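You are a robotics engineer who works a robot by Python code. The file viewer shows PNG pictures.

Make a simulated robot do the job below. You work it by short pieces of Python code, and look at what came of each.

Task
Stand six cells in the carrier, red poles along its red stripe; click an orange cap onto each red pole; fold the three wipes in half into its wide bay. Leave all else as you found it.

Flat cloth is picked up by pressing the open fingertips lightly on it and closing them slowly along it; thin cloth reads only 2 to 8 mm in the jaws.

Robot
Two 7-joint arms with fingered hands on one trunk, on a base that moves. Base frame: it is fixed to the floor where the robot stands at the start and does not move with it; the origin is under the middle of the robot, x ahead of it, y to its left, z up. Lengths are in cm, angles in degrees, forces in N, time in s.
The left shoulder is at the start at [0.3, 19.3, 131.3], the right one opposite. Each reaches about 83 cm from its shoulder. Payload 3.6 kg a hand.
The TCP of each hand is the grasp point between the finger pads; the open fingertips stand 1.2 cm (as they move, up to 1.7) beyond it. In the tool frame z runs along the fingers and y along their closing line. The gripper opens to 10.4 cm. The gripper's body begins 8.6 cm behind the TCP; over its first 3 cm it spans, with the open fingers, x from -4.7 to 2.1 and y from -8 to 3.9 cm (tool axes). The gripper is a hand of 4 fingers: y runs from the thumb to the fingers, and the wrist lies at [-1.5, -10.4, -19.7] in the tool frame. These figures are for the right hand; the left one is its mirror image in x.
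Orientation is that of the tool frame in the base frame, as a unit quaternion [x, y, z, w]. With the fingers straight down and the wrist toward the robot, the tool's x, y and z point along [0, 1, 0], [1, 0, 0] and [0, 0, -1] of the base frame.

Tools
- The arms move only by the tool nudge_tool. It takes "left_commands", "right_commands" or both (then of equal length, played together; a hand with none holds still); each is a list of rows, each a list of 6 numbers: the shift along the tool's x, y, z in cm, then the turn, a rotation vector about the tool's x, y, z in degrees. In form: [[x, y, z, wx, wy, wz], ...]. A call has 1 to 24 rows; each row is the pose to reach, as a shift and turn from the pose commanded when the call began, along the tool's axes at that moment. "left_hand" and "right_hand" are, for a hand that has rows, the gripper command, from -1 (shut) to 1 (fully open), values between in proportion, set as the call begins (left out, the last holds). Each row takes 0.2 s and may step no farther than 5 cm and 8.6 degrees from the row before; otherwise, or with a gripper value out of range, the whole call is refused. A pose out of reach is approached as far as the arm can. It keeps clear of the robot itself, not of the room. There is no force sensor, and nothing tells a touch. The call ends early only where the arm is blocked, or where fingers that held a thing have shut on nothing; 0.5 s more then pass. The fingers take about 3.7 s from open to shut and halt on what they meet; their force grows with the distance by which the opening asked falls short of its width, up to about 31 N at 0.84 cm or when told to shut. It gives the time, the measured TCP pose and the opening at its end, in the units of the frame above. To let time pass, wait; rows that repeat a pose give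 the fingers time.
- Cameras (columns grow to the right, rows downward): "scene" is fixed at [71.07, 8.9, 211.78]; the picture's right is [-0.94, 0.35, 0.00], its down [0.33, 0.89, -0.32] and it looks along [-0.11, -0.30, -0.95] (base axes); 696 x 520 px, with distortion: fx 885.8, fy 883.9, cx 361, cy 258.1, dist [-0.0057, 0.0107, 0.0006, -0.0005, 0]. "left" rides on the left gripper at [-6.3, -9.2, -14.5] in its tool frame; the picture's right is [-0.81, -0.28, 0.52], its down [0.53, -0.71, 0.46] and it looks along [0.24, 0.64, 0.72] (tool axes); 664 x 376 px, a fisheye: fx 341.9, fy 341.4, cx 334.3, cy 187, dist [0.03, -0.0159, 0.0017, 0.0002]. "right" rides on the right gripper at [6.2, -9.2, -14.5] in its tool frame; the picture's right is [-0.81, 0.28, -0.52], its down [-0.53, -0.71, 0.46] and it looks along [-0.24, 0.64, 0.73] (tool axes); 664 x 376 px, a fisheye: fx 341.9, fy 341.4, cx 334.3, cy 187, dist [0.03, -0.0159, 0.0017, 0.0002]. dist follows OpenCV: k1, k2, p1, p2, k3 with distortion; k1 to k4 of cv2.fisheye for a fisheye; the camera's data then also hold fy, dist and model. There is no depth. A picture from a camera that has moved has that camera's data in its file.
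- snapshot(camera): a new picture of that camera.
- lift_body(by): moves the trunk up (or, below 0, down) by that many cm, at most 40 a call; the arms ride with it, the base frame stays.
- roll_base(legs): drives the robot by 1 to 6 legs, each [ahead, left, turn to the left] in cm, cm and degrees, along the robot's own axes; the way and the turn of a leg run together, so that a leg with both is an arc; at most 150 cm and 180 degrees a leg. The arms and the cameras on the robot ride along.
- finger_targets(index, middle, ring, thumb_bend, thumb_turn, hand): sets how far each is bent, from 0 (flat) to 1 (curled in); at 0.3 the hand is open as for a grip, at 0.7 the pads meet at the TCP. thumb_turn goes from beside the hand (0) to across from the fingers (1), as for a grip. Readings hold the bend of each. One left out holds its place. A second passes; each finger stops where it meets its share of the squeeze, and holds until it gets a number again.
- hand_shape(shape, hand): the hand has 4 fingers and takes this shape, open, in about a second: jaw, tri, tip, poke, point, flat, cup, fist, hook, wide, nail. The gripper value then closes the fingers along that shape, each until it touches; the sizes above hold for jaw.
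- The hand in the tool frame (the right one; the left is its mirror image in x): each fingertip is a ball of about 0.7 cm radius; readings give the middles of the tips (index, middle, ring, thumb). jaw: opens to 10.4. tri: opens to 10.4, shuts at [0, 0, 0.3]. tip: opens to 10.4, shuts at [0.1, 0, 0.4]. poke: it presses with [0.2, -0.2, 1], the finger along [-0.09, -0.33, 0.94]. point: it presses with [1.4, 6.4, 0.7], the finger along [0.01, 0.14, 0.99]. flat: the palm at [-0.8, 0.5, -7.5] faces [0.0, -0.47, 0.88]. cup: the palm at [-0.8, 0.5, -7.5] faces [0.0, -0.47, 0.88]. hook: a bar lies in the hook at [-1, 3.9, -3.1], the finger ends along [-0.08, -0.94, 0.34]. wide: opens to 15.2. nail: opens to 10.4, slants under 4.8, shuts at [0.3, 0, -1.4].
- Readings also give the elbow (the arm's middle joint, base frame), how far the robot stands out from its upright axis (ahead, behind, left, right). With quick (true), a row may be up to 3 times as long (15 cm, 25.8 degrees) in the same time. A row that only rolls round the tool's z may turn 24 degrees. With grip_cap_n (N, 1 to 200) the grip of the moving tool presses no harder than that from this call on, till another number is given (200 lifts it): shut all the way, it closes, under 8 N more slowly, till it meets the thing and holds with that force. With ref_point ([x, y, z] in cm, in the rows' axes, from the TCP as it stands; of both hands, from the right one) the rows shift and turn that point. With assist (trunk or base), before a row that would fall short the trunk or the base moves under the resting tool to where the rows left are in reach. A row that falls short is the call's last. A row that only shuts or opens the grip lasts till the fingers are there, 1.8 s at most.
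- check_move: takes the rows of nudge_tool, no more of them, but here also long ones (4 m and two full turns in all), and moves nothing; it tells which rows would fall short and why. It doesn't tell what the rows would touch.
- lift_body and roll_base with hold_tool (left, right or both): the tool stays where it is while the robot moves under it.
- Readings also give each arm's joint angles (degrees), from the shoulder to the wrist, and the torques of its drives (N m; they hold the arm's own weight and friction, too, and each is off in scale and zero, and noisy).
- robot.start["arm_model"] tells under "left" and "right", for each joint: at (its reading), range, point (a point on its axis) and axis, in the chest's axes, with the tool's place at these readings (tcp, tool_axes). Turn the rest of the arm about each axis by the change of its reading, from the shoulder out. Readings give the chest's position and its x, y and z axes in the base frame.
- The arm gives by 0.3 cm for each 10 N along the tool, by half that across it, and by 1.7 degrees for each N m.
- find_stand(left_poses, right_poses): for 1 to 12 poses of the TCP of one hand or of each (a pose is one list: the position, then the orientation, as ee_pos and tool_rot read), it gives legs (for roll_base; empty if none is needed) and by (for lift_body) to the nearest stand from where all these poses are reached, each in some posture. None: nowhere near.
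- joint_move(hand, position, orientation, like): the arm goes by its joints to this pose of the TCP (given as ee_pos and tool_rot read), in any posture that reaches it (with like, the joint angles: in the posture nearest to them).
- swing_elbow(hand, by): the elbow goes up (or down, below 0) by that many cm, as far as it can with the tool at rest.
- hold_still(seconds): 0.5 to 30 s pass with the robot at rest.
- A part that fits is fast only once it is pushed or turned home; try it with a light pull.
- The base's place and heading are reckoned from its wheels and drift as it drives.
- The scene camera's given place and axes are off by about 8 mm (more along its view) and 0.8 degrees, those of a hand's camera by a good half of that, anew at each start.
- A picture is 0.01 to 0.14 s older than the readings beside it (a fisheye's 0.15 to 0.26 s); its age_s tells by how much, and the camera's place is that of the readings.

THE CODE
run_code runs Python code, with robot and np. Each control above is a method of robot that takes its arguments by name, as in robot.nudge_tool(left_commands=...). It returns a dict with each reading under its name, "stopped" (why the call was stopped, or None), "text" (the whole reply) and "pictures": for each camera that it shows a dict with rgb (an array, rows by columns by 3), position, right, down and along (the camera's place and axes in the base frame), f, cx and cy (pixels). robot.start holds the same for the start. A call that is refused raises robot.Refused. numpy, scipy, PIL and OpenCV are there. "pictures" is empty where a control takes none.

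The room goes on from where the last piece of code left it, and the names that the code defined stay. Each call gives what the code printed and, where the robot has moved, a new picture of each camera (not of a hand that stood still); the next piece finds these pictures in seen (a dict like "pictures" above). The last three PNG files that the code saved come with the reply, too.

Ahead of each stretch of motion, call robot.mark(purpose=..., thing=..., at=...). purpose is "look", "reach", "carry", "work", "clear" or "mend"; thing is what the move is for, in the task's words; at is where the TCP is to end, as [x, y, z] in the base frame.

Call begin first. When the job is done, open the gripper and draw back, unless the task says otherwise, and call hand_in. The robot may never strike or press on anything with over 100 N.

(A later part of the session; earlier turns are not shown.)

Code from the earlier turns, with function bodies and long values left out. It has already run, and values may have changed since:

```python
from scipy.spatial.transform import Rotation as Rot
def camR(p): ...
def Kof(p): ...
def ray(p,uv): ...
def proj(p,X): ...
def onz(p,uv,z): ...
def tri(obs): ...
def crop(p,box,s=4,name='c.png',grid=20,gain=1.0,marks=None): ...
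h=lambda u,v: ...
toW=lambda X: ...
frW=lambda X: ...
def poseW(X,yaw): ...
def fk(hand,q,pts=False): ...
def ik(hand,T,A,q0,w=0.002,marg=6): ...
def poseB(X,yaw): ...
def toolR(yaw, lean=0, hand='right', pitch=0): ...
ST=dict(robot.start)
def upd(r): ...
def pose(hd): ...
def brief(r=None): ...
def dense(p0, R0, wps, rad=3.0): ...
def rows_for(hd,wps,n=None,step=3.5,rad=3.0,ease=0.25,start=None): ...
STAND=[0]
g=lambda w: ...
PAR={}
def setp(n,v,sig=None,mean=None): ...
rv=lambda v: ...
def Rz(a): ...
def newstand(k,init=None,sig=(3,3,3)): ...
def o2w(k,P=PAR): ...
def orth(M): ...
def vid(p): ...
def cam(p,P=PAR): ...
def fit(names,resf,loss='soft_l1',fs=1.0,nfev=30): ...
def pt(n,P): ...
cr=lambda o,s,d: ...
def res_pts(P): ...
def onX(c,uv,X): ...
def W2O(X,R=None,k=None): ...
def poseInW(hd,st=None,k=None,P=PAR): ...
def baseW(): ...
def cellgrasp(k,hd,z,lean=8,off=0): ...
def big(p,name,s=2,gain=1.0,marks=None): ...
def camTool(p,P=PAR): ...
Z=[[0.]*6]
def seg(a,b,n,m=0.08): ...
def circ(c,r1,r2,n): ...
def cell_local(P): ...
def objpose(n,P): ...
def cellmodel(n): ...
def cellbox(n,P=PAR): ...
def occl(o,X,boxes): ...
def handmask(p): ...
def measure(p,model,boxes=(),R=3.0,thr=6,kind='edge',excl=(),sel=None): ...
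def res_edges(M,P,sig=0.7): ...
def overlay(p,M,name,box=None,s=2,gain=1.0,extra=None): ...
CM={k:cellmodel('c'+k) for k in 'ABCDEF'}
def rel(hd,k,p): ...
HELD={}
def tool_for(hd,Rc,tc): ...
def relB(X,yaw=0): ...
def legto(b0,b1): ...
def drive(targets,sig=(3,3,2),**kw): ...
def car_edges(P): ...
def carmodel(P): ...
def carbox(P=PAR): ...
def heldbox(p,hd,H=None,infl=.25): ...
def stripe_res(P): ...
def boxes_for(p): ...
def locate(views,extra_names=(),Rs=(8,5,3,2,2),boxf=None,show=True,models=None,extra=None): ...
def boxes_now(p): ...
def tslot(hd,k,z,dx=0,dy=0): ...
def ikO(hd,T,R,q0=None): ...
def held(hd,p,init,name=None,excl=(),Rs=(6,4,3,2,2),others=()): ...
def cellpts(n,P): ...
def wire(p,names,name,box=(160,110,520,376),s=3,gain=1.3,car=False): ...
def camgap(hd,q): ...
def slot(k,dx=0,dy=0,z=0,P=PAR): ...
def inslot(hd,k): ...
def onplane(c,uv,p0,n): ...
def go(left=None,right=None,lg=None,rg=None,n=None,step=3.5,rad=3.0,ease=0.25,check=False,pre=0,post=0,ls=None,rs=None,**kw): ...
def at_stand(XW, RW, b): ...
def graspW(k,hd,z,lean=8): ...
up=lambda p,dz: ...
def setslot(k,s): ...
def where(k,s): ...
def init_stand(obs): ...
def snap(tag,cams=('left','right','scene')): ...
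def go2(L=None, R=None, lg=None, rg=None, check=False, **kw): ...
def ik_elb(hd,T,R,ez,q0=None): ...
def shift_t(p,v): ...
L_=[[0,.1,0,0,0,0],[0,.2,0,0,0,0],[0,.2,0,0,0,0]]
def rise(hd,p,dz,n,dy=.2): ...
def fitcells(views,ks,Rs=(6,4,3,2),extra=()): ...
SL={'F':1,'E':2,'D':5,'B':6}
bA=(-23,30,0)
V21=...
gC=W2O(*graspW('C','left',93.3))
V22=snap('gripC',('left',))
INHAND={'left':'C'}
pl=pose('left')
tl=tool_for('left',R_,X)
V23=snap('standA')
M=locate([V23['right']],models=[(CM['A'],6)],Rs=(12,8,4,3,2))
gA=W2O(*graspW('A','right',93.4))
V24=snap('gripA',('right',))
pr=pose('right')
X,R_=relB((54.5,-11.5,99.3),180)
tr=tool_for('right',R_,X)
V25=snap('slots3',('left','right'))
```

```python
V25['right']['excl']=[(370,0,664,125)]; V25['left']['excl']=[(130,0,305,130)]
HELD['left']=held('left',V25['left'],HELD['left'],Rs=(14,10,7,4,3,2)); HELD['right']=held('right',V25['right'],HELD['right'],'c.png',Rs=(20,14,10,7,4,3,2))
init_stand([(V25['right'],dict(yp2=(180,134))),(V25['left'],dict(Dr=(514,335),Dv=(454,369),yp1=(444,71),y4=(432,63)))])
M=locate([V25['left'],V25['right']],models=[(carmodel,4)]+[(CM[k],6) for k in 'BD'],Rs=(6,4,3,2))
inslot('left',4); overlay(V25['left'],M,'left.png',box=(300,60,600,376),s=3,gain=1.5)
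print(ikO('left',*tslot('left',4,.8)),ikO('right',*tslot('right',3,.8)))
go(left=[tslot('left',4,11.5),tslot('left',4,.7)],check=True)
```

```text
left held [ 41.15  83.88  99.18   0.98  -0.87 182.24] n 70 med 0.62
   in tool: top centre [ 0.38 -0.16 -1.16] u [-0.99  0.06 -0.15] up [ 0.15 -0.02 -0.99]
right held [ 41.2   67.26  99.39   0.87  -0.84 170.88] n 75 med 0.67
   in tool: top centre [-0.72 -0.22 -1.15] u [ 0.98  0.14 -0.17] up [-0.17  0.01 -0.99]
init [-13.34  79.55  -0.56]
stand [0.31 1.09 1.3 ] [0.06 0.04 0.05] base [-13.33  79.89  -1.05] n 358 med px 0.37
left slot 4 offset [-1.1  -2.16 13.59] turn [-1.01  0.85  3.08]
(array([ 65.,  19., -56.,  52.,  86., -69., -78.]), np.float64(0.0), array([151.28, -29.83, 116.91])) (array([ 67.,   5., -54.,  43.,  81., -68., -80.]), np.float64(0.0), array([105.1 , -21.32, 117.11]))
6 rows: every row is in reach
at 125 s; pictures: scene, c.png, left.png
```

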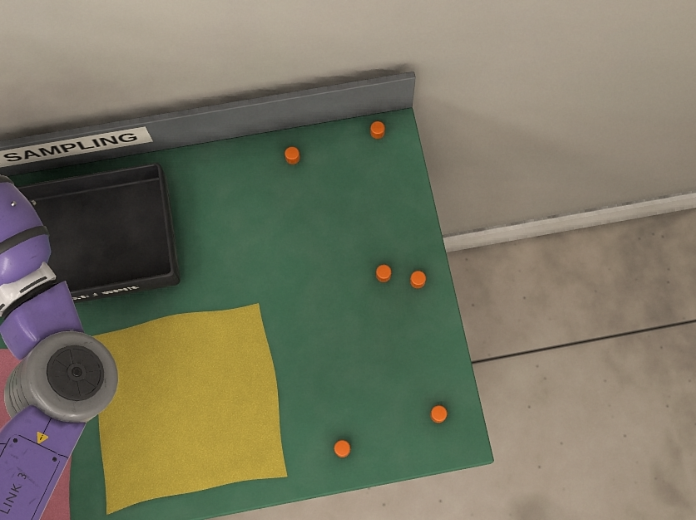

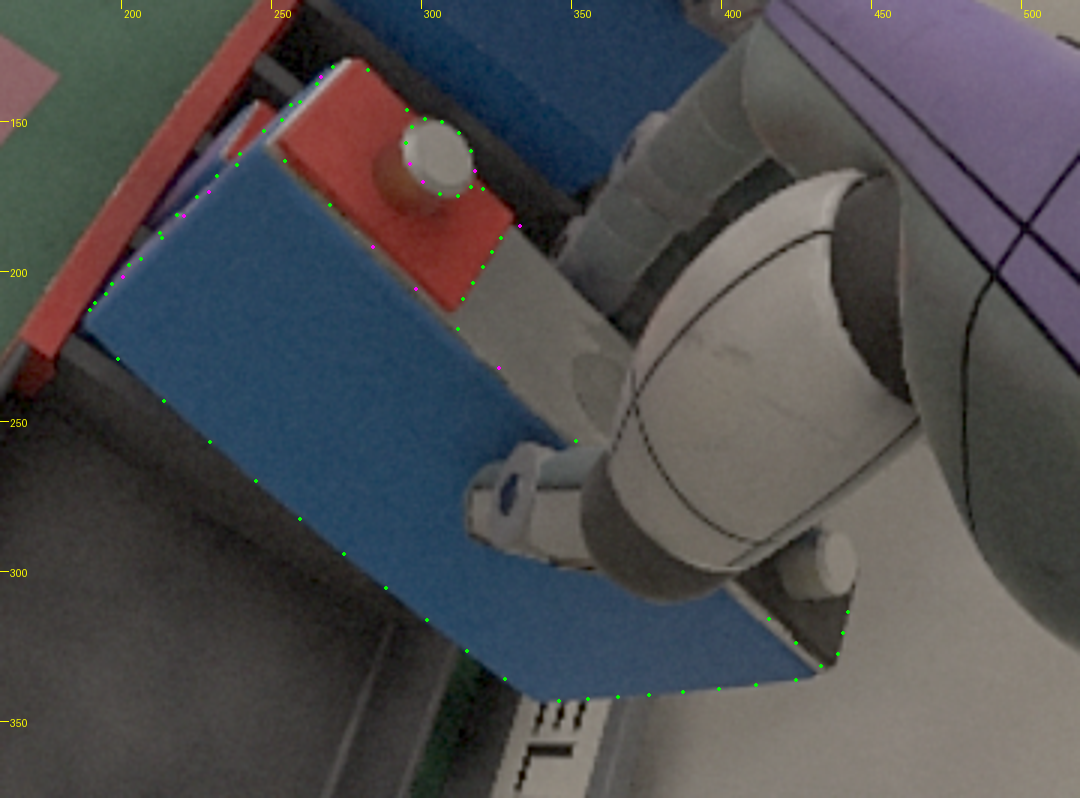

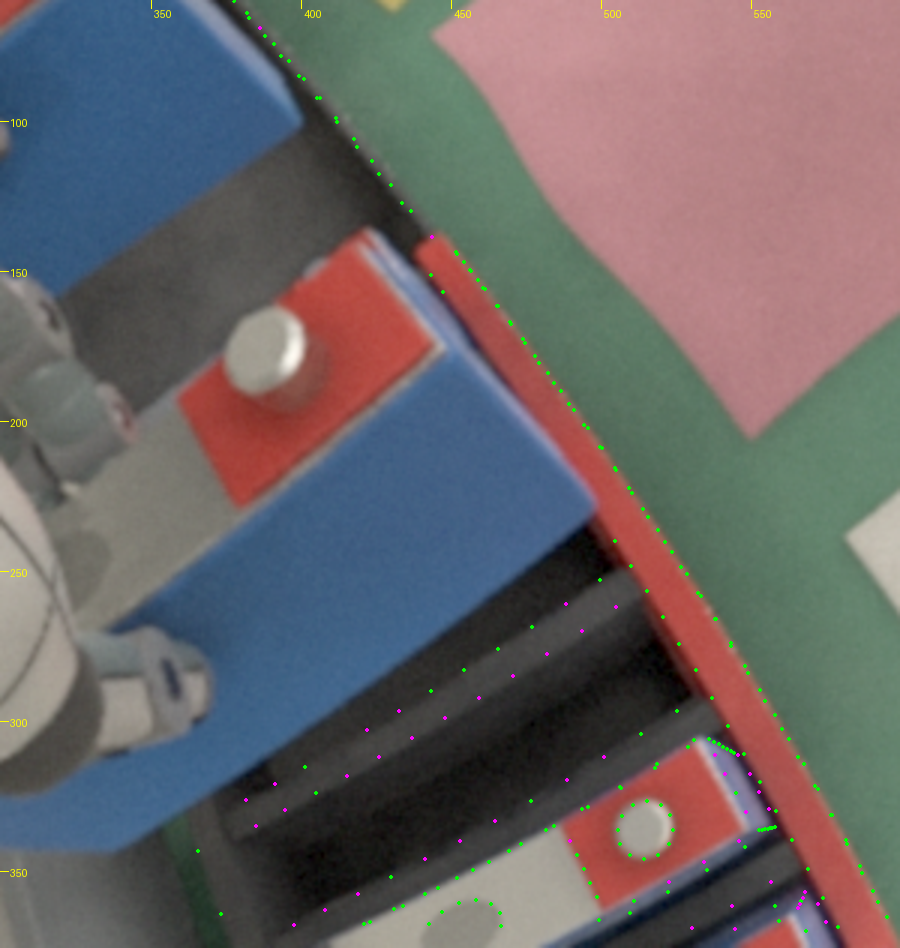

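```python
tl=tslot('left',4,6.3)
robot.mark(purpose='carry',thing='cell',at=[float(x) for x in tl[0]])
go(left=[tslot('left',4,11.3),tl],n=7,rad=1,ease=.35)
V26=snap('over3',('left','right')); V26['right']['excl']=[(360,0,664,140)]; V26['left']['excl']=[(100,0,290,110)]
M=locate([V26['left']],models=[(carmodel,4)]+[(CM[k],6) for k in 'BDEF'],Rs=(4,3,2))
HELD['left']=held('left',V26['left'],HELD['left'],Rs=(10,7,4,3,2)); inslot('left',4)
wire(V26['left'],['h_left','cD'],'left.png',box=(220,60,600,376),s=3,car=True,gain=1.6)
```

```text
stand [0.38 1.   1.54] [0.08 0.05 0.08] base [-13.26  79.96  -0.81] n 347 med px 0.54
left held [ 42.46  86.29  92.25   0.57   0.49 181.38] n 74 med 0.54
   in tool: top centre [ 0.49 -0.15 -1.33] u [-0.98  0.1  -0.15] up [ 0.15 -0.03 -0.99]
left slot 4 offset [0.24 0.16 6.66] turn [-0.56 -0.5   2.28]
at 127 s; pictures: scene, left, left.png
```

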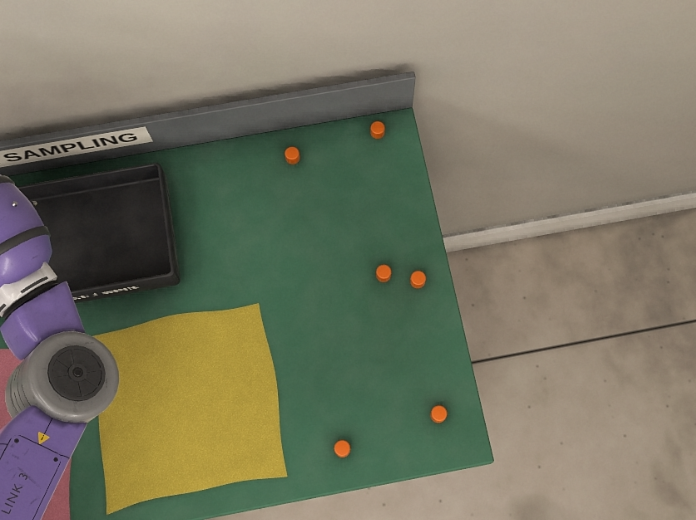

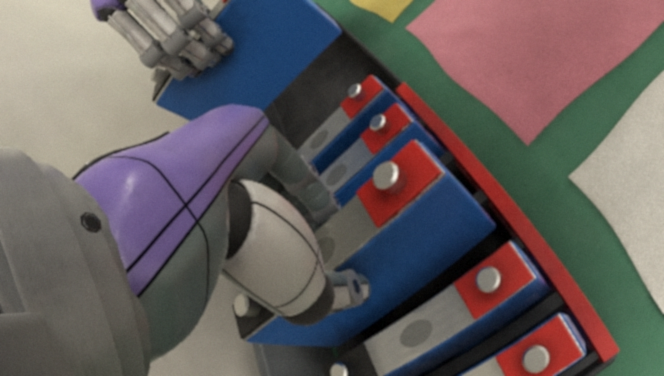

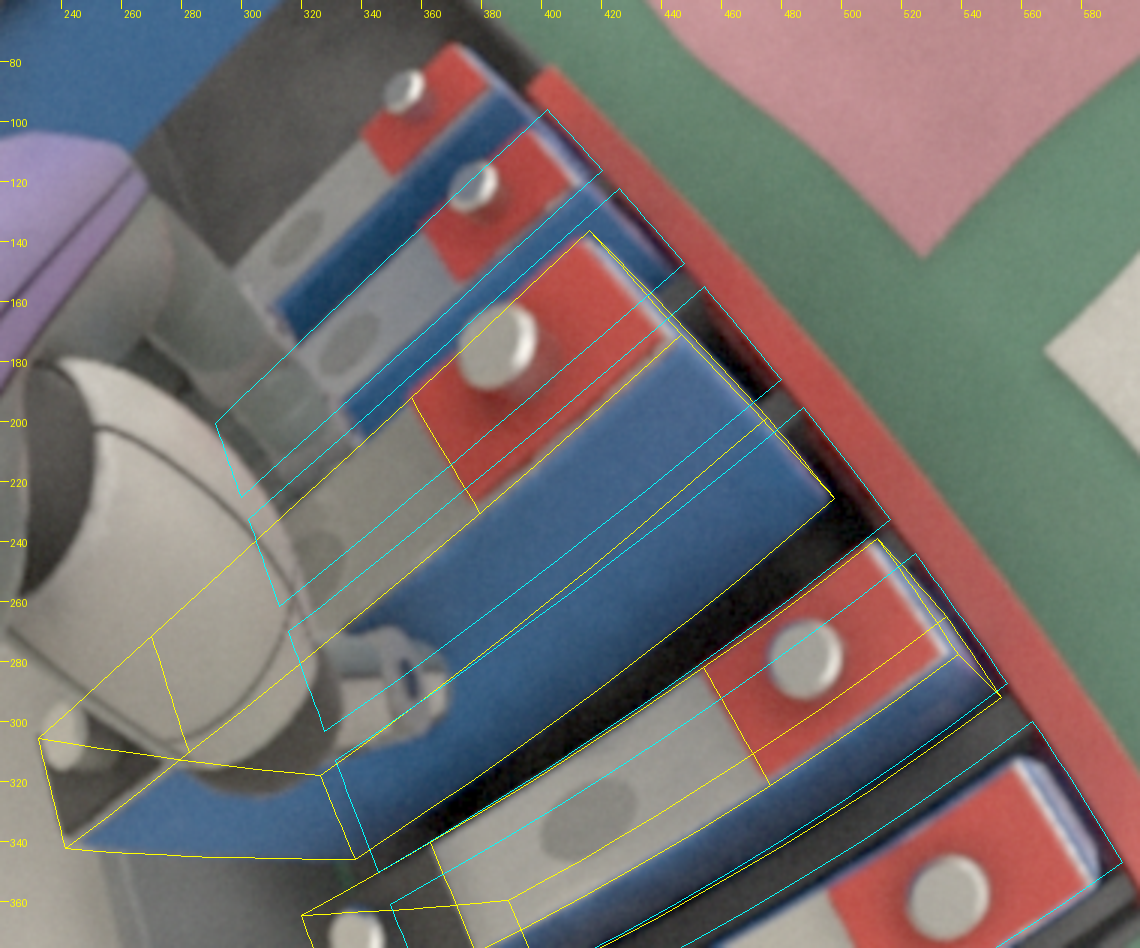

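```python
wl=[tslot('left',4,5.8),tslot('left',4,1.1)]
robot.mark(purpose='carry',thing='cell',at=[float(x) for x in wl[-1][0]])
go(left=wl,n=8,rad=.3,ease=.35); print(wl[-1][0],ST['left_ee_pos'],ST['left_fingertips'])
V27=snap('in3',('left','right')); crop(V27['left'],(250,60,560,376),s=3.5,gain=1.4,name='left.png')
assert abs(ST['left_ee_pos'][2]-wl[-1][0][2])<.35
robot.mark(purpose='clear',thing='cell',at=[float(x) for x in up(wl[-1],6)[0]])
go2(L=L_+rise('left',wl[-1],6,4),lg=g(2.9)); INHAND={'right':'A'}; setslot('C',4); SL['C']=4
V28=snap('out3',('left','right')); V28['right']['excl']=[(360,0,664,140)]; V28['left']['excl']=[(100,0,290,110)]
M=fitcells([V28['left']],'BDEFC')
for k,s in SL.items(): where(k,s)
HELD['right']=held('right',V28['right'],HELD['right'],Rs=(14,10,7,4,3,2))
```

```text
[125.63 -52.93  94.33] [125.54, -53.04, 96.11] [[-0.56, 1.35, 0.18], [1.11, 1.56, 0.28], [2.71, 1.61, 0.02], [0.6, -2.18, 0.26]]
Traceback (most recent call last):
  File "code54", line 6, in <module>
    assert abs(ST['left_ee_pos'][2]-wl[-1][0][2])<.35
           ^^^^^^^^^^^^^^^^^^^^^^^^^^^^^^^^^^^^^^^^^^
AssertionError
at 129 s; pictures: scene, left, left.png
```

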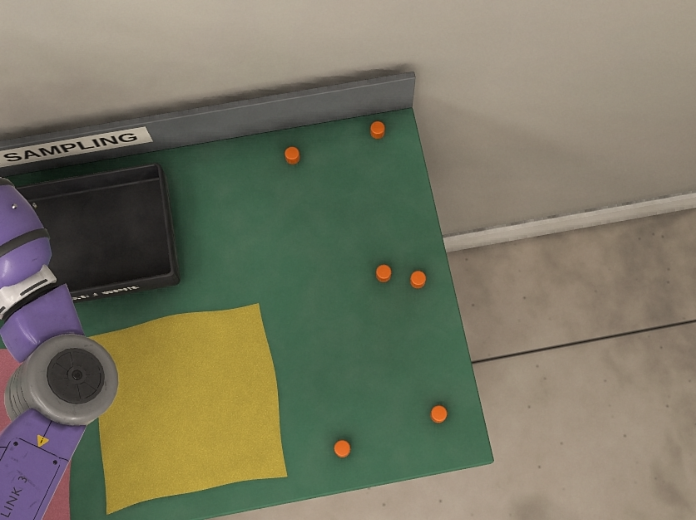

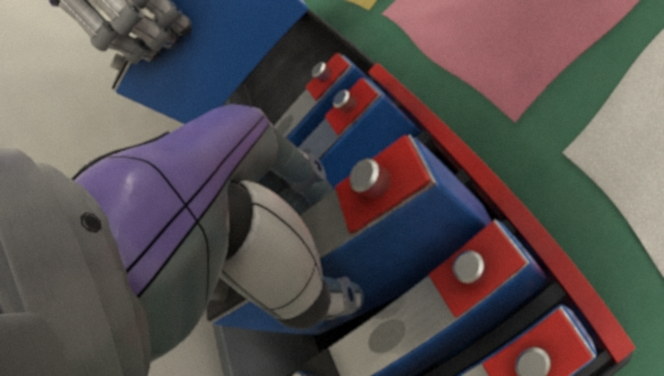

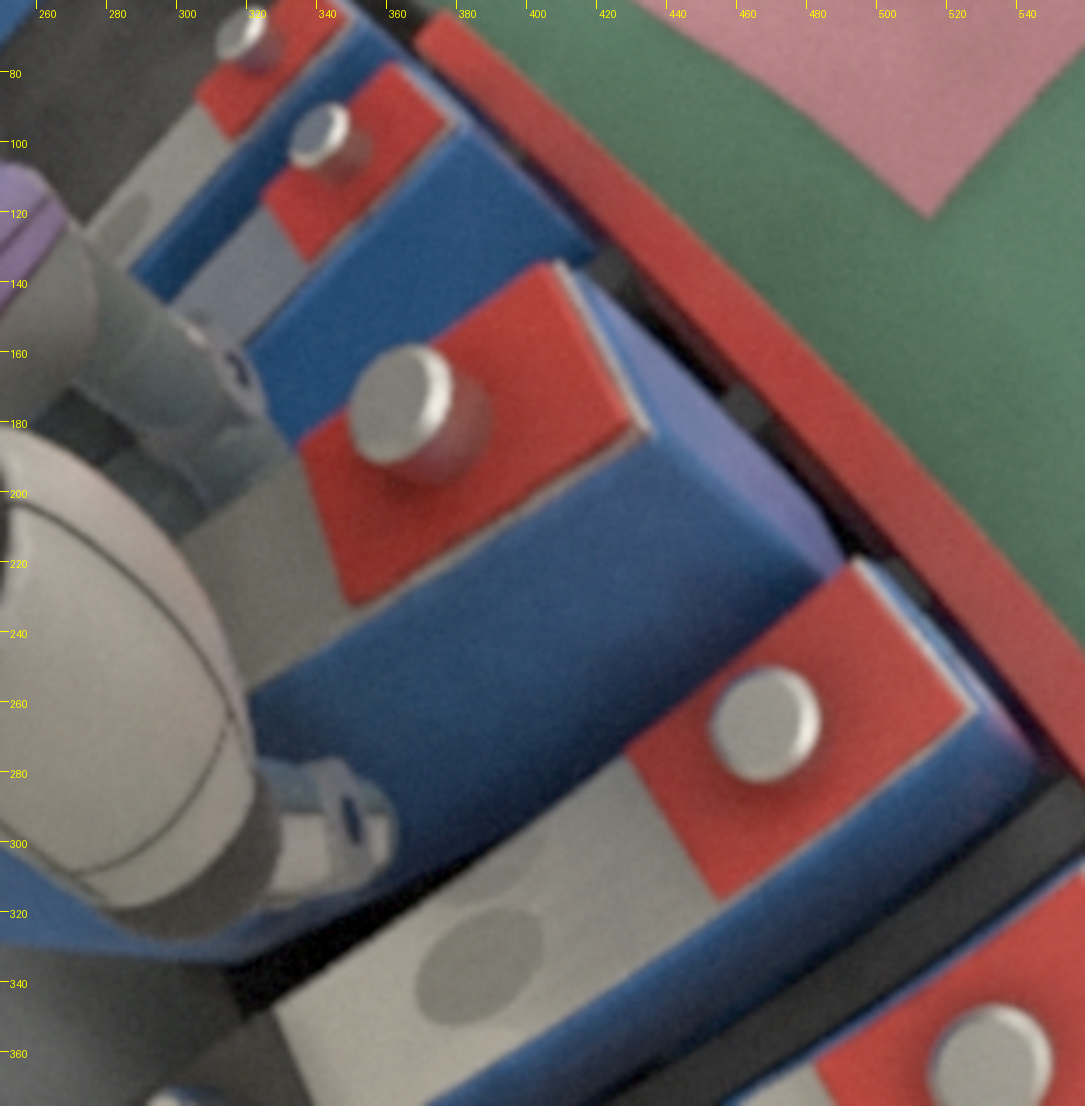

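```python
brief(); print(ST['left_joint torques'])
p=V27['left']; p['excl']=[(40,0,200,75)]
M=locate([p],models=[(carmodel,4)]+[(CM[k],6) for k in 'BDEF'],Rs=(4,3,2))
def held_pts(hd,p,d):
    n='h_'+hd; T,R=poseInW(hd,p['st'],p['stand']); Rh,th_=HELD[hd]; Rc=R@Rh; tc=R@th_+T
    yaw=np.degrees(np.arctan2(Rc[1,0],Rc[0,0])); v=np.degrees(Rot.from_matrix(Rz(-yaw)@Rc).as_rotvec()); setp(n,np.r_[tc,v[0],v[1],yaw+v[2]],[3,3,3,20,20,20])
    fit([n],lambda P:(proj(cam(p,P),[cellpts(n,P)[k] for k in d])-np.array(list(d.values()))).ravel()/1.5)
    Rc,tc=objpose(n,PAR); return R.T@Rc,R.T@(tc-T)
Q=cellpts('h_left',PAR); print({k:proj(cam(V26['left']),v).round(0) for k,v in Q.items()})
H_=held_pts('left',p,{'r':(364,175),'r-T':(437,183),'r+T':(409,133),'r-P':(351,235),'r+P':(334,187),'b-T':(212,323),'b-B':(318,334)})
HELD['left']=held('left',p,H_,Rs=(4,3,2)); inslot('left',4)
Rk,tk=objpose('car',PAR); Q=cellpts('h_left',PAR)
for k in('r+B','r-B','b+B','b-B'): print(k,Rk.T@(Q[k]-slot(4)[1]))
wire(p,['h_left','cD'],'left.png',box=(190,40,570,376),s=3,car=True,gain=1.8)
crop(V27['right'],(240,0,500,200),s=5,gain=2.4,name='right.png')
```

```text
t 129.2 stopped None base [130.17, 2.4, -101.8] out [59.0, 26.0, 35.0, 40.0] chest [130.71, 4.18, 131.58] trunk [-53.7, -0.1]
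  left [125.54, -53.04, 96.11] [-0.589, 0.804, -0.058, -0.061] w 1.84 q [66.4, 18.5, -54.5, 52.6, 85.2, -71.7, -79.2] elb [151.0, -30.0, 117.6]
  right [108.14, -48.17, 107.11] [0.775, 0.628, -0.061, 0.046] w 1.72 q [69.9, 28.6, -47.5, 69.5, 85.6, -81.7, -63.5] elb [93.2, -17.0, 120.3]
[2.26, -1.55, -3.24, -0.47, -0.87, -0.48, 0.11]
stand [0.35 0.92 1.5 ] [0.08 0.04 0.08] base [-13.17  79.95  -0.85] n 294 med px 0.57
{'r+T': array([418., 136.]), 'r+B': array([477., 198.]), 'r+P': array([358., 192.]), 'r-T': array([449., 170.]), 'r-B': array([499., 225.]), 'r-P': array([381., 230.]), 'r': array([387., 174.]), 'b+T': array([233., 306.]), 'b+B': array([327., 318.]), 'b+P': array([271., 271.]), 'b-T': array([242., 343.]), 'b-B': array([339., 346.]), 'b-P': array([284., 310.]), 'b': array([242., 305.])}
left held [ 42.49  86.27  90.54  -0.05   0.12 169.62] n 42 med 0.48
   in tool: top centre [ 0.86 -0.43 -3.36] u [-0.98 -0.07 -0.16] up [ 0.16 -0.02 -0.99]
left slot 4 offset [0.26 0.13 4.94] turn [ 0.04 -0.12 -9.48]
r+B [-7.2   0.08  4.93]
r-B [-6.78  2.6   4.93]
b+B [ 7.3  -2.33  4.96]
b-B [7.72 0.18 4.96]
at 129 s; pictures: left.png, right.png
```

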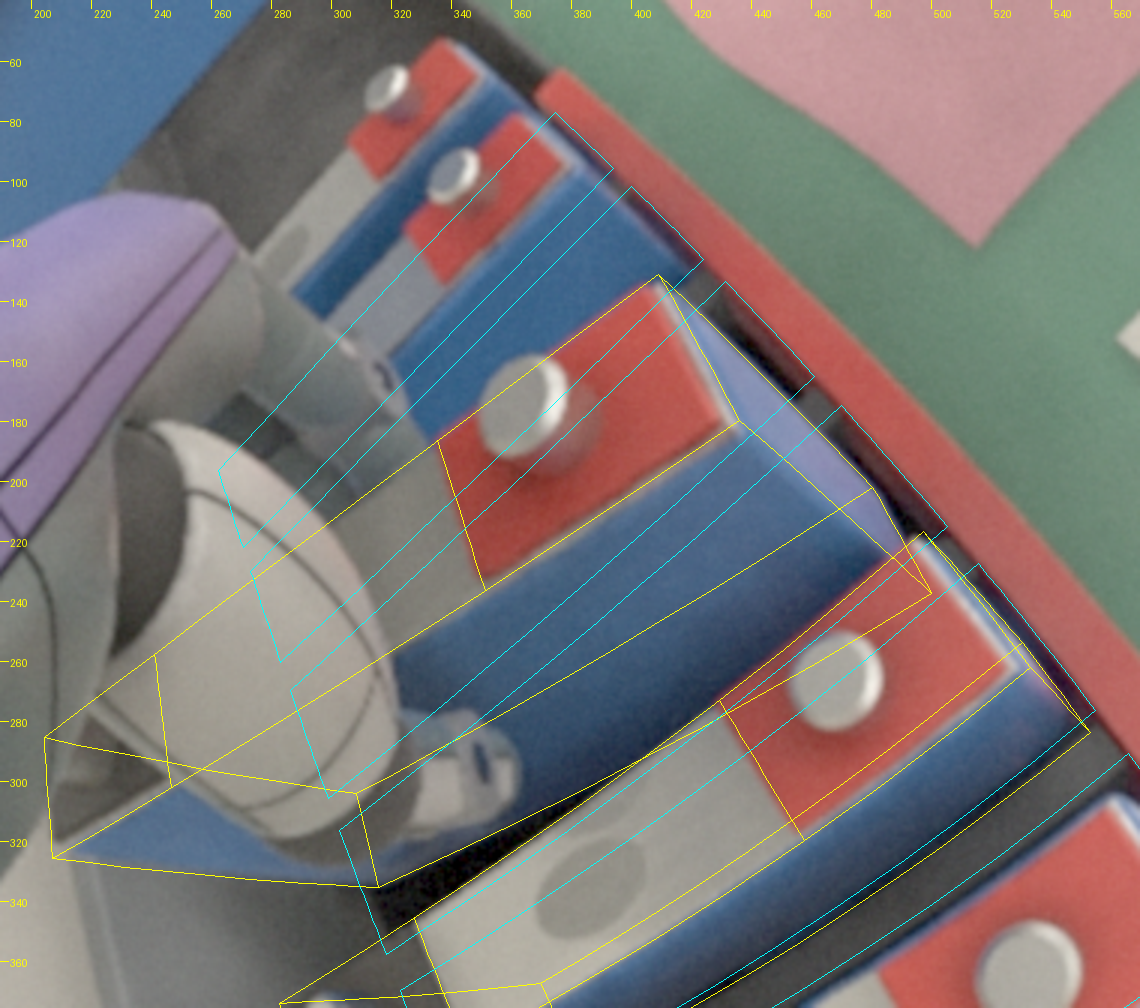

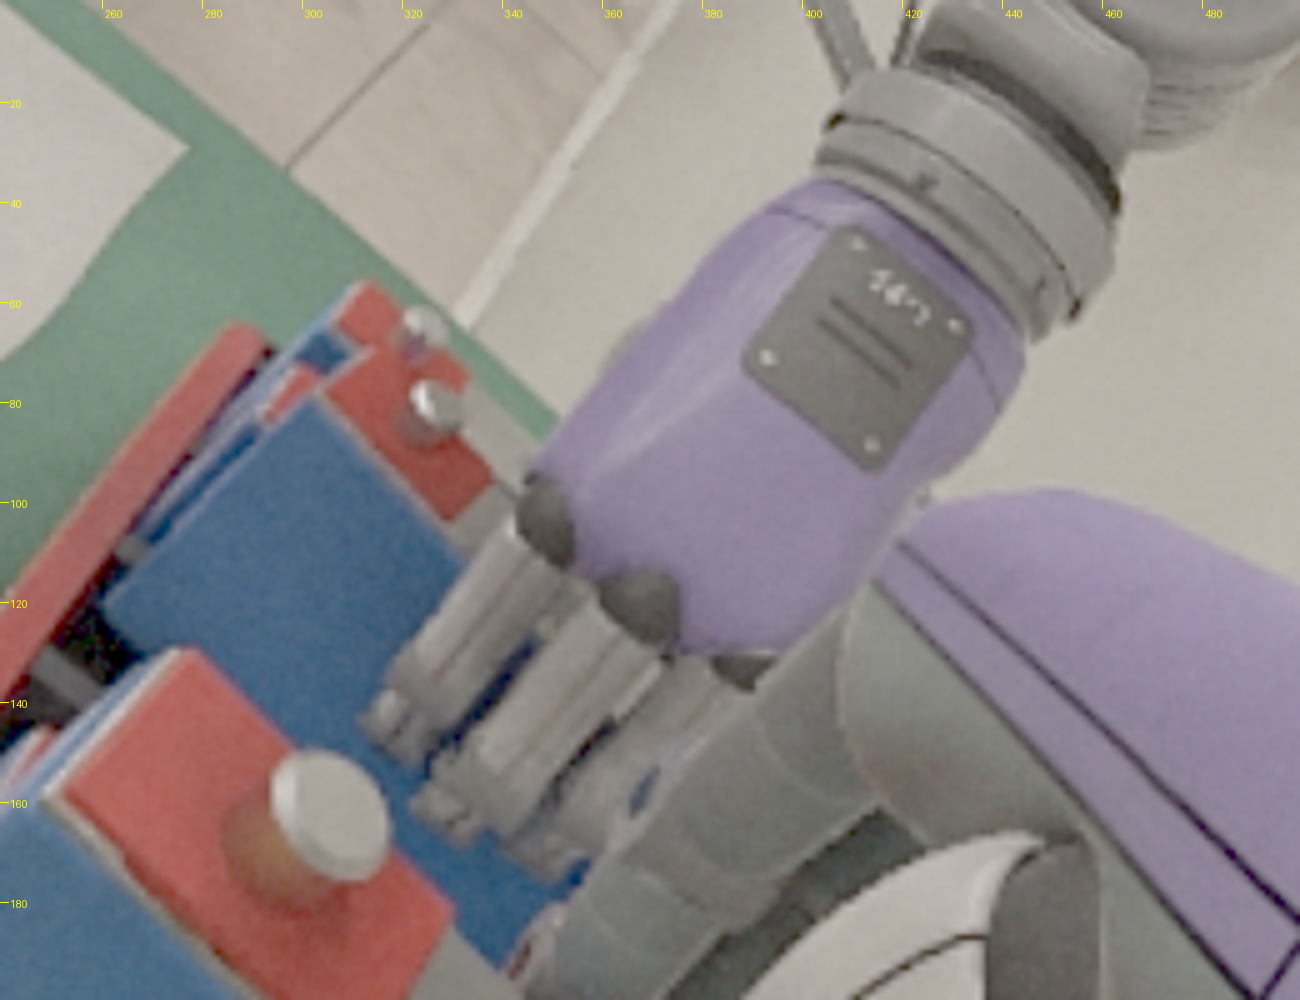

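```python
robot.mark(purpose='mend',thing='cell',at=[float(x) for x in up(pose('left'),2.2)[0]])
pm=pose('left'); go(left=[up(pm,.1)],ls=wl[-1],n=2); print(ST['left_ee_pos'],ST['left_joint torques'],ST['left_width'])
q=snap('ease',('left',))['left']; q['excl']=[(40,0,200,75)]
HELD['left']=held('left',q,HELD['left'],Rs=(10,7,4,3,2)); inslot('left',4)
Rc,tc=objpose('h_left',PAR); yaw=PAR['h_left'][5]; top=tc+Rc[:,2]*PAR['cell'][2]
Rn=toolR(yaw+90,8,'left'); tgt=W2O(top-Rn@np.array([.15,-.08,-1.05]),Rn); print(tgt[0],pose('left')[0],np.degrees(Rot.from_matrix(pose('left')[1].T@tgt[1]).as_rotvec()))
```

```text
[125.56, -52.94, 96.4] [19.57, 1.21, 5.11, 4.82, 0.81, -0.1, 0.14] 1.72
left held [ 42.1   86.3   90.43  -1.19  -0.04 173.22] n 48 med 0.81
   in tool: top centre [ 0.53 -0.24 -3.01] u [-0.99 -0.01 -0.17] up [ 0.17 -0.   -0.99]
left slot 4 offset [-0.13  0.16  4.84] turn [ 1.19 -0.02 -5.88]
[125.65 -52.98  98.4 ] [125.56 -52.94  96.4 ] [-1.26 -1.57  0.1 ]
at 131 s; pictures: scene
```

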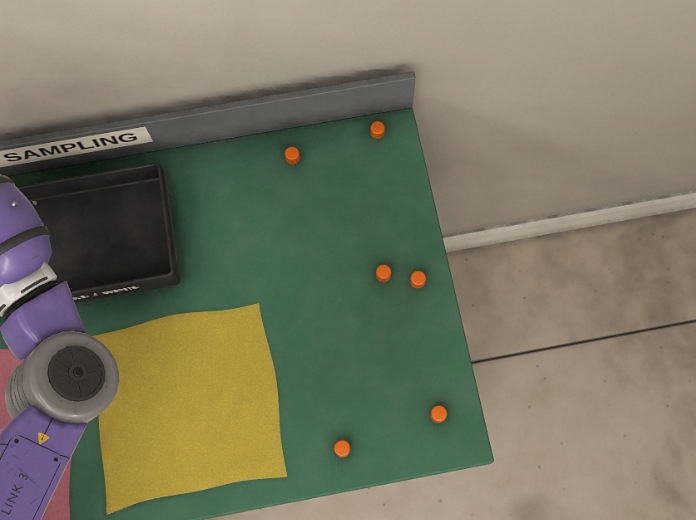

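```python
tl=tslot('left',4,5.6)
robot.mark(purpose='mend',thing='cell',at=[float(x) for x in tl[0]])
go(left=[up(pose('left'),.6),tl],n=4,rad=.2,lg=-1,grip_cap_n=16); print(ST['left_ee_pos'],ST['left_width'],ST['left_fingertips'],ST['right_width'])
q=snap('re',('left',))['left']; q['excl']=[(40,0,200,75)]
HELD['left']=held('left',q,HELD['left'],Rs=(14,10,7,4,3,2)); inslot('left',4)
wire(q,['h_left','cD'],'left.png',box=(190,40,570,376),s=3,car=True,gain=1.8)
```

```text
[125.51, -53.05, 96.93] 2.0 [[-0.57, 1.51, 0.34], [1.12, 1.61, 0.39], [2.74, 1.6, 0.11], [0.39, -2.06, 0.3]] 1.64
left held [ 42.33  86.73  90.75  -5.22  -0.34 179.23] n 47 med 0.65
   in tool: top centre [ 0.68 -0.   -2.75] u [-0.98  0.   -0.17] up [ 0.17  0.09 -0.98]
left slot 4 offset [0.1  0.59 5.16] turn [5.22 0.34 0.13]
at 132 s; pictures: scene, left, left.png
```

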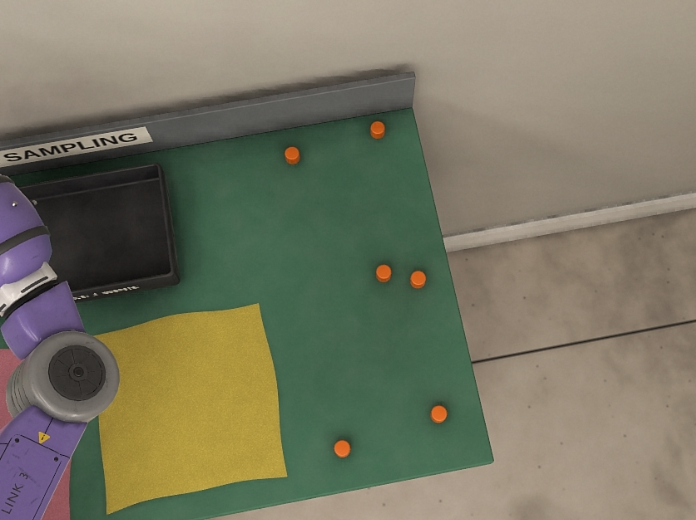

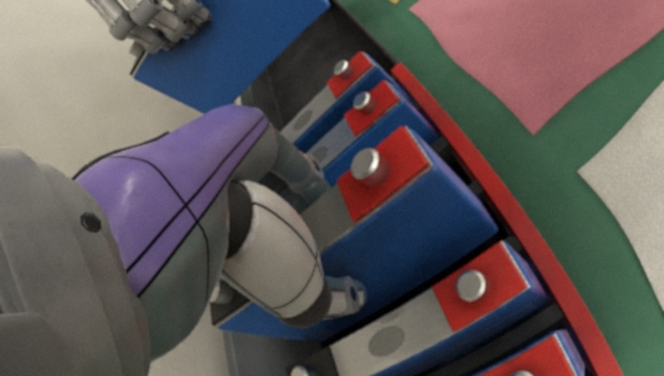

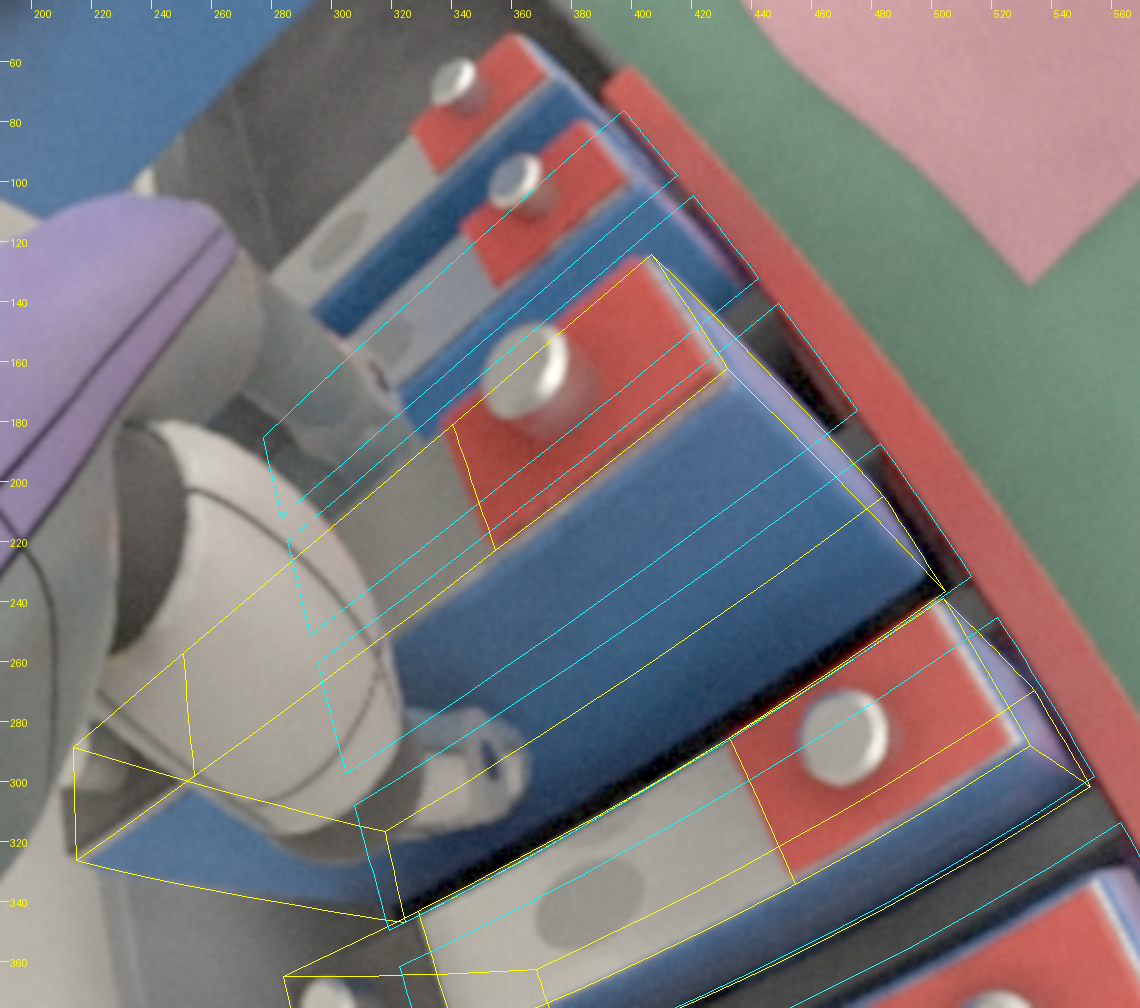

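```python
def blue_pic(p):
    if 'blue' not in p:
        a=p['rgb'].astype(float); a*=110/a.mean(); b=np.clip((a[...,2]-np.maximum(a[...,0],.8*a[...,1]))*1.0,0,None)
        b=np.clip(b,0,22)*5; d=dict(p); d['rgb']=np.repeat(b[...,None],3,2); d['rgb'][0,0]=0; d['blue']=d; p['blue']=d; handmask(p); d['mask']=p['mask']
    return p['blue']
def held(hd,p,init,name=None,excl=(),Rs=(6,4,3,2,2),others=()):
    n='h_'+hd; T,R=poseInW(hd,p['st'],p['stand']); Rc=R@init[0]; tc=R@init[1]+T
    yaw=np.degrees(np.arctan2(Rc[1,0],Rc[0,0])); v=np.degrees(Rot.from_matrix(Rz(-yaw)@Rc).as_rotvec())
    setp(n,np.r_[tc,v[0],v[1],yaw+v[2]],[.4,.4,.4,3,3,4]); mod=cellmodel(n)
    tips=np.array(p['st'][hd+'_fingertips']); mid=R@((tips[:3].mean(0)+tips[3])/2)+T
    def ex(P):
        Rc,tc=objpose(n,P); return [((mid-tc)@Rc[:,1])/.03]
    Xl=cell_local(PAR)[0]; low=Xl[:,2]<PAR['cell'][2]-.3; pb=blue_pic(p)
    ob=sum([cellbox('c'+k) for k in SL],[])
    for Rr in Rs:
        bx=cellbox(n)+ob
        M=[m for m in (measure(p,mod,bx,R=Rr,excl=excl,sel=~low),measure(pb,mod,bx,R=Rr,excl=excl,sel=low,thr=12)) if m]
        for m in M: m['p']=p
        s=fit([n],lambda P:np.r_[res_edges(M,P),np.repeat(np.array(ex(P))/3,9)],loss='cauchy',nfev=8,fs=max(1,Rr/2))
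    Rc,tc=objpose(n,PAR); print(hd,'held',PAR[n],'n',[len(m['idx']) for m in M],'med',np.median(abs(res_edges(M,PAR))).round(2))
    if name: overlay(p,M,name,gain=1.7 if hd=='right' else 1.2,box=(160,110,520,376),s=3)
    out=(R.T@Rc,R.T@(tc-T)); print('   in tool: top centre',out[1]+out[0][:,2]*PAR['cell'][2],'u',out[0][:,0].round(3),'up',out[0][:,2].round(3)); return out
H_=held_pts('left',q,{'r':(364,163),'r-T':(433,163),'r+T':(405,124),'r-P':(353,222),'r+P':(336,181),'b-T':(215,326),'b-B':(317,341),'r-B':(500,231)})
HELD['left']=H_; inslot('left',4)
HELD['left']=held('left',q,H_,'c.png',Rs=(3,2,2)); inslot('left',4)
wire(q,['h_left'],'left.png',box=(190,40,570,376),s=3,car=True,gain=1.8)
```

```text
left slot 4 offset [0.22 0.06 5.24] turn [ 1.85 -0.24  0.  ]
left held [ 42.27  86.27  90.95  -1.29  -0.43 179.25] n [26, 20] med 0.82
   in tool: top centre [ 0.68 -0.16 -2.98] u [-0.98  0.   -0.17] up [ 0.17  0.02 -0.98]
left slot 4 offset [0.05 0.14 5.35] turn [1.29 0.43 0.15]
at 132 s; pictures: c.png, left.png
```

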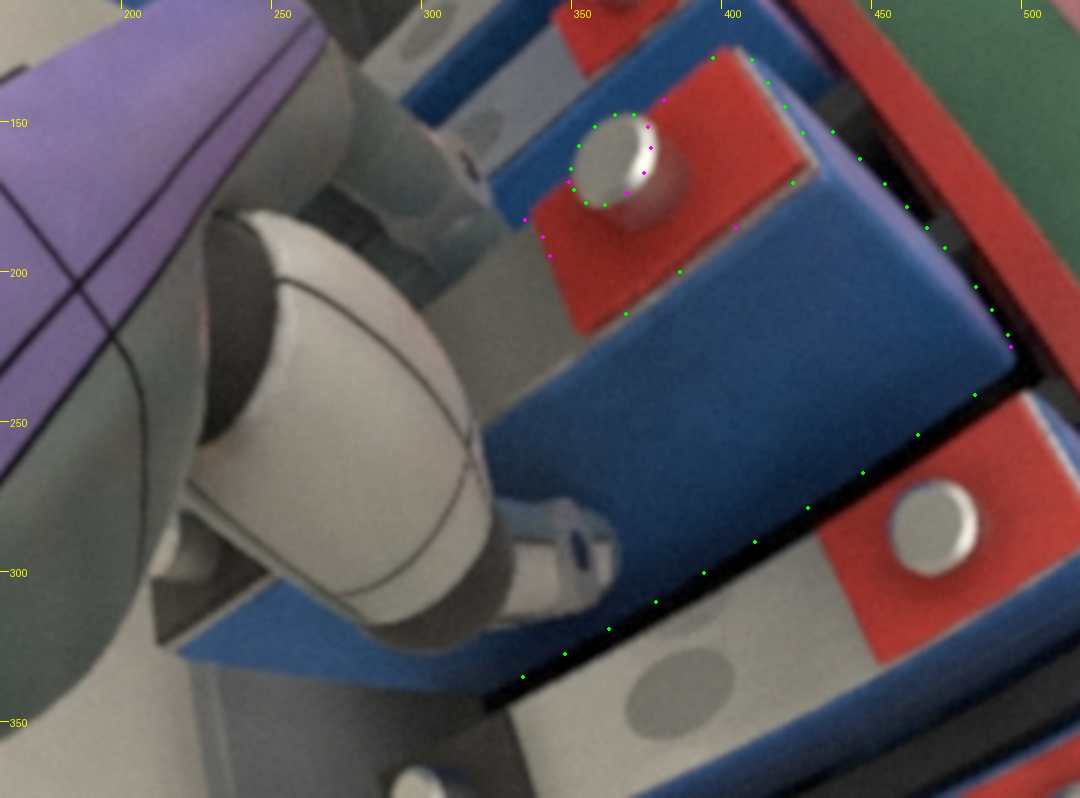

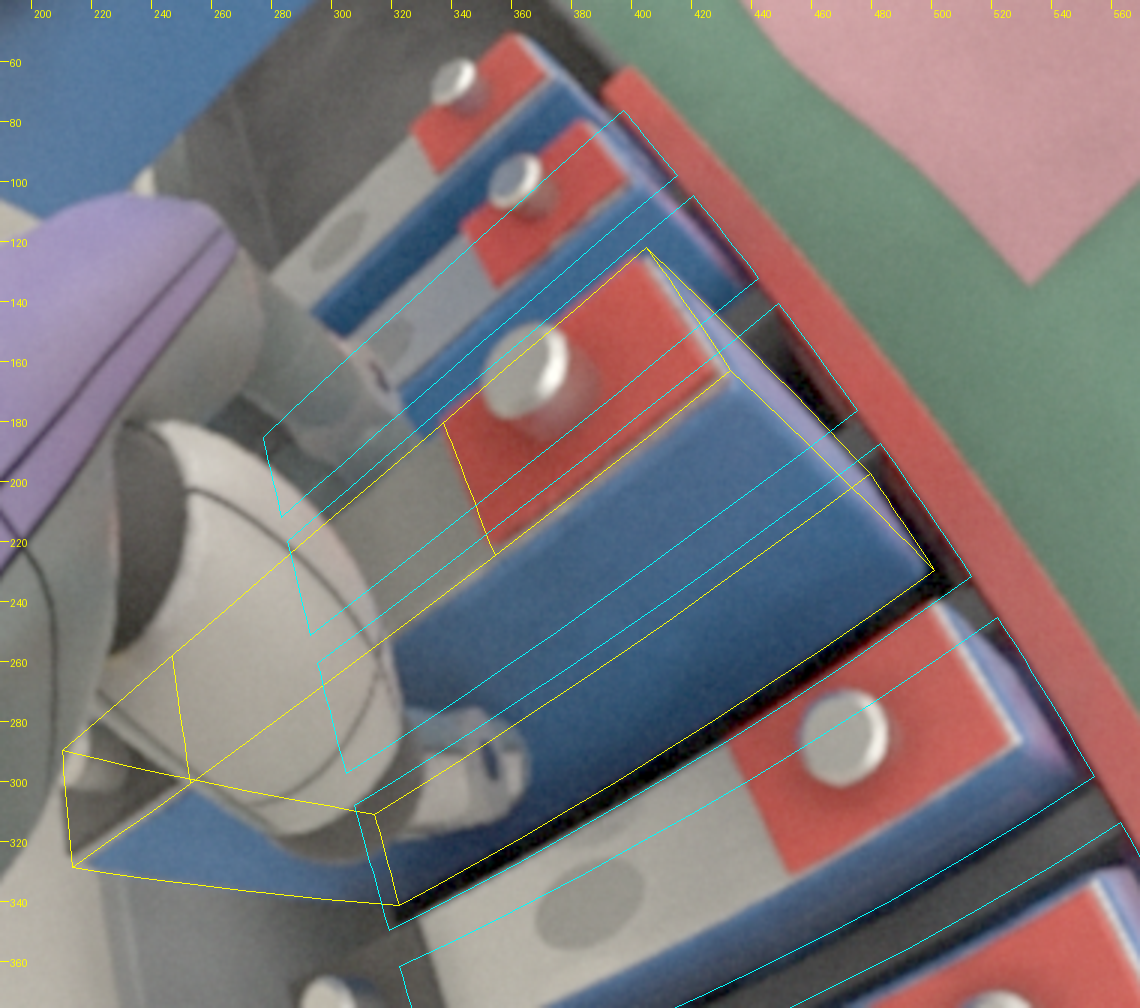

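```python
robot.mark(purpose='carry',thing='cell',at=[float(x) for x in tslot('left',4,2.9)[0]])
p0=pose('left'); t1=(p0[0]+o2w(STAND[0])[0].T@np.array([-.08,-.1,-1.2]),p0[1])
go(left=[t1],n=2); dz=ST['left_ee_pos'][2]-t1[0][2]; print('short by',dz,ST['left_joint torques'])
assert dz<.25
t2=up(t1,-1.25); go(left=[t2],ls=t1,n=2); print('short by',ST['left_ee_pos'][2]-t2[0][2],ST['left_joint torques'],ST['left_fingertips'],ST['right_width'])
q=snap('in4',('left',))['left']; q['excl']=[(40,0,200,75)]
HELD['left']=held('left',q,HELD['left'],Rs=(7,4,3,2)); inslot('left',4)
crop(q,(250,60,560,376),s=3.5,gain=1.4,name='left.png')
```

```text
short by 0.04999999999999716 [20.73, 0.85, 6.4, 5.18, 0.85, 0.68, 0.21]
short by 0.23999999999999488 [21.33, 1.04, 6.36, 3.89, -0.06, 2.71, -0.16] [[-0.57, 1.51, 0.34], [1.13, 1.47, 0.21], [2.72, 1.57, 0.02], [0.41, -2.24, 0.28]] 1.64
left held [ 41.83  86.26  89.6   -0.61   2.64 180.16] n [9, 20] med 0.5
   in tool: top centre [ 0.42 -0.32 -3.89] u [-0.99  0.02 -0.12] up [ 0.12  0.01 -0.99]
left slot 4 offset [-0.39  0.11  4.01] turn [ 0.64 -2.63  1.06]
at 134 s; pictures: scene, left, left.png
```

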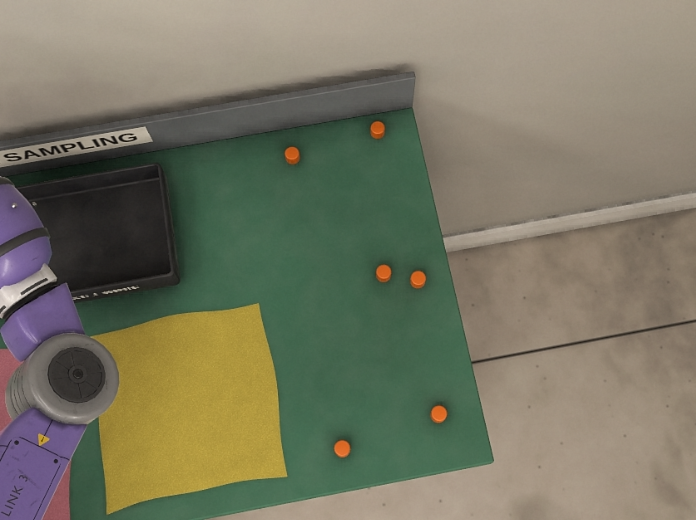

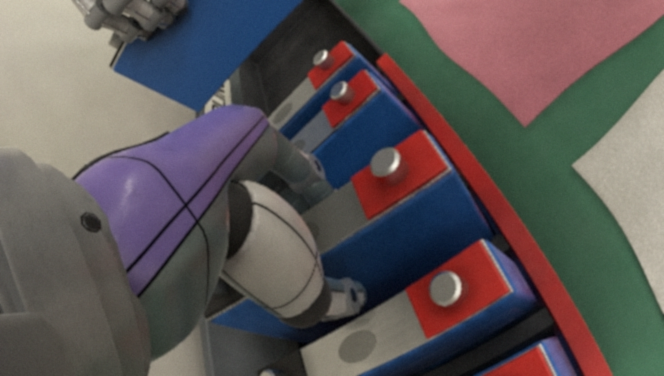

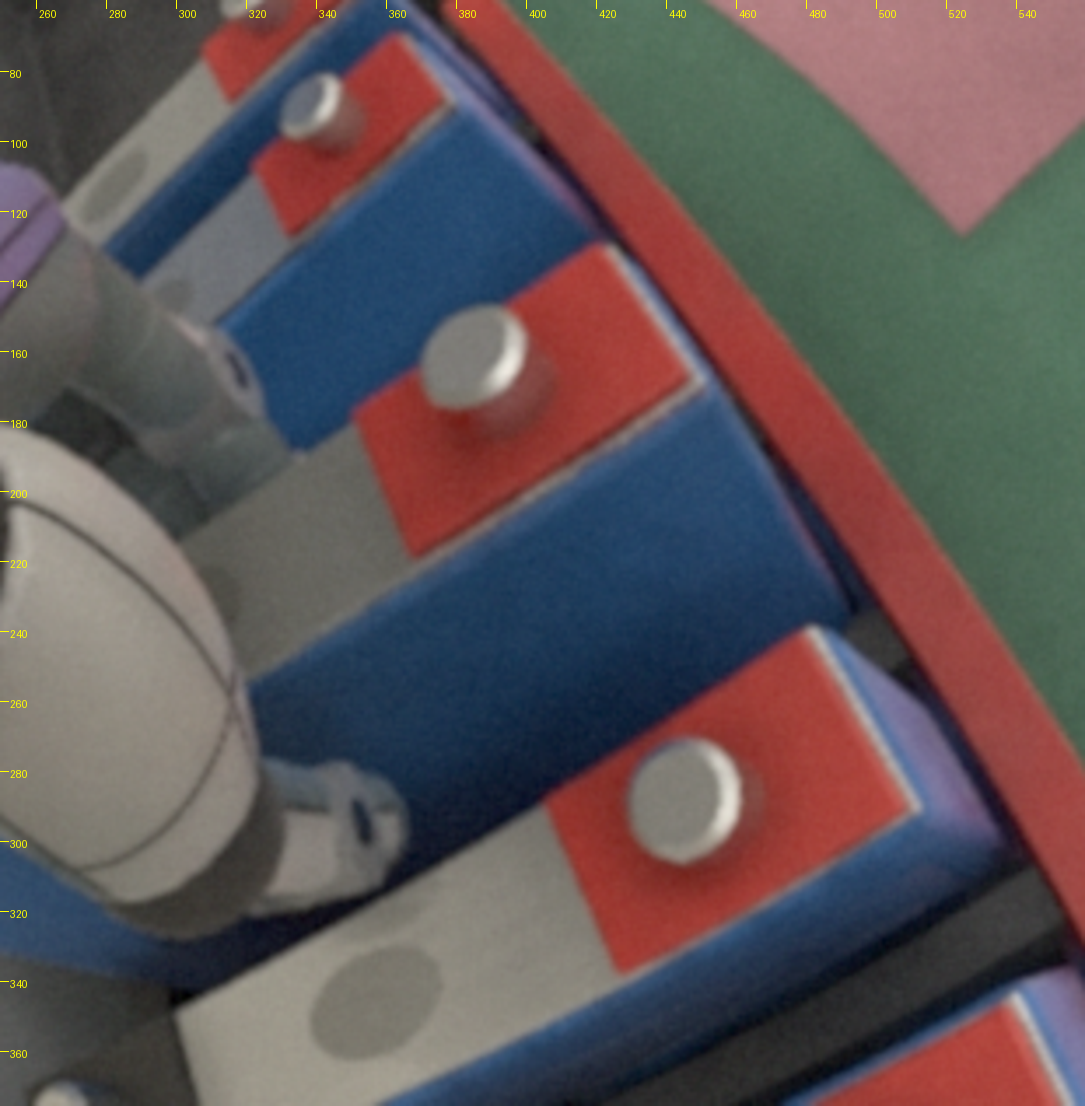

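```python
brief()
crop(q,(180,230,360,376),s=7,gain=2.0,name='c.png')
qr=snap('in4',('right',))['right']; crop(qr,(240,0,500,200),s=5,gain=2.4,name='right.png')
crop(V25['left'],(300,230,560,376),s=5,gain=2.6,name='left.png')
```

```text
t 133.8 stopped None base [130.18, 2.42, -101.8] out [58.0, 26.0, 36.0, 40.0] chest [130.67, 4.03, 131.54] trunk [-53.7, -0.1]
  left [125.55, -52.52, 94.72] [-0.628, 0.773, -0.053, -0.062] w 2.0 q [63.5, 21.0, -55.1, 58.0, 83.8, -66.8, -72.2] elb [152.5, -29.2, 116.2]
  right [108.13, -48.24, 107.22] [0.775, 0.628, -0.061, 0.046] w 1.64 q [70.1, 28.7, -47.4, 70.0, 85.6, -81.8, -63.2] elb [93.1, -17.0, 120.3]
at 134 s; pictures: c.png, right.png, left.png
```

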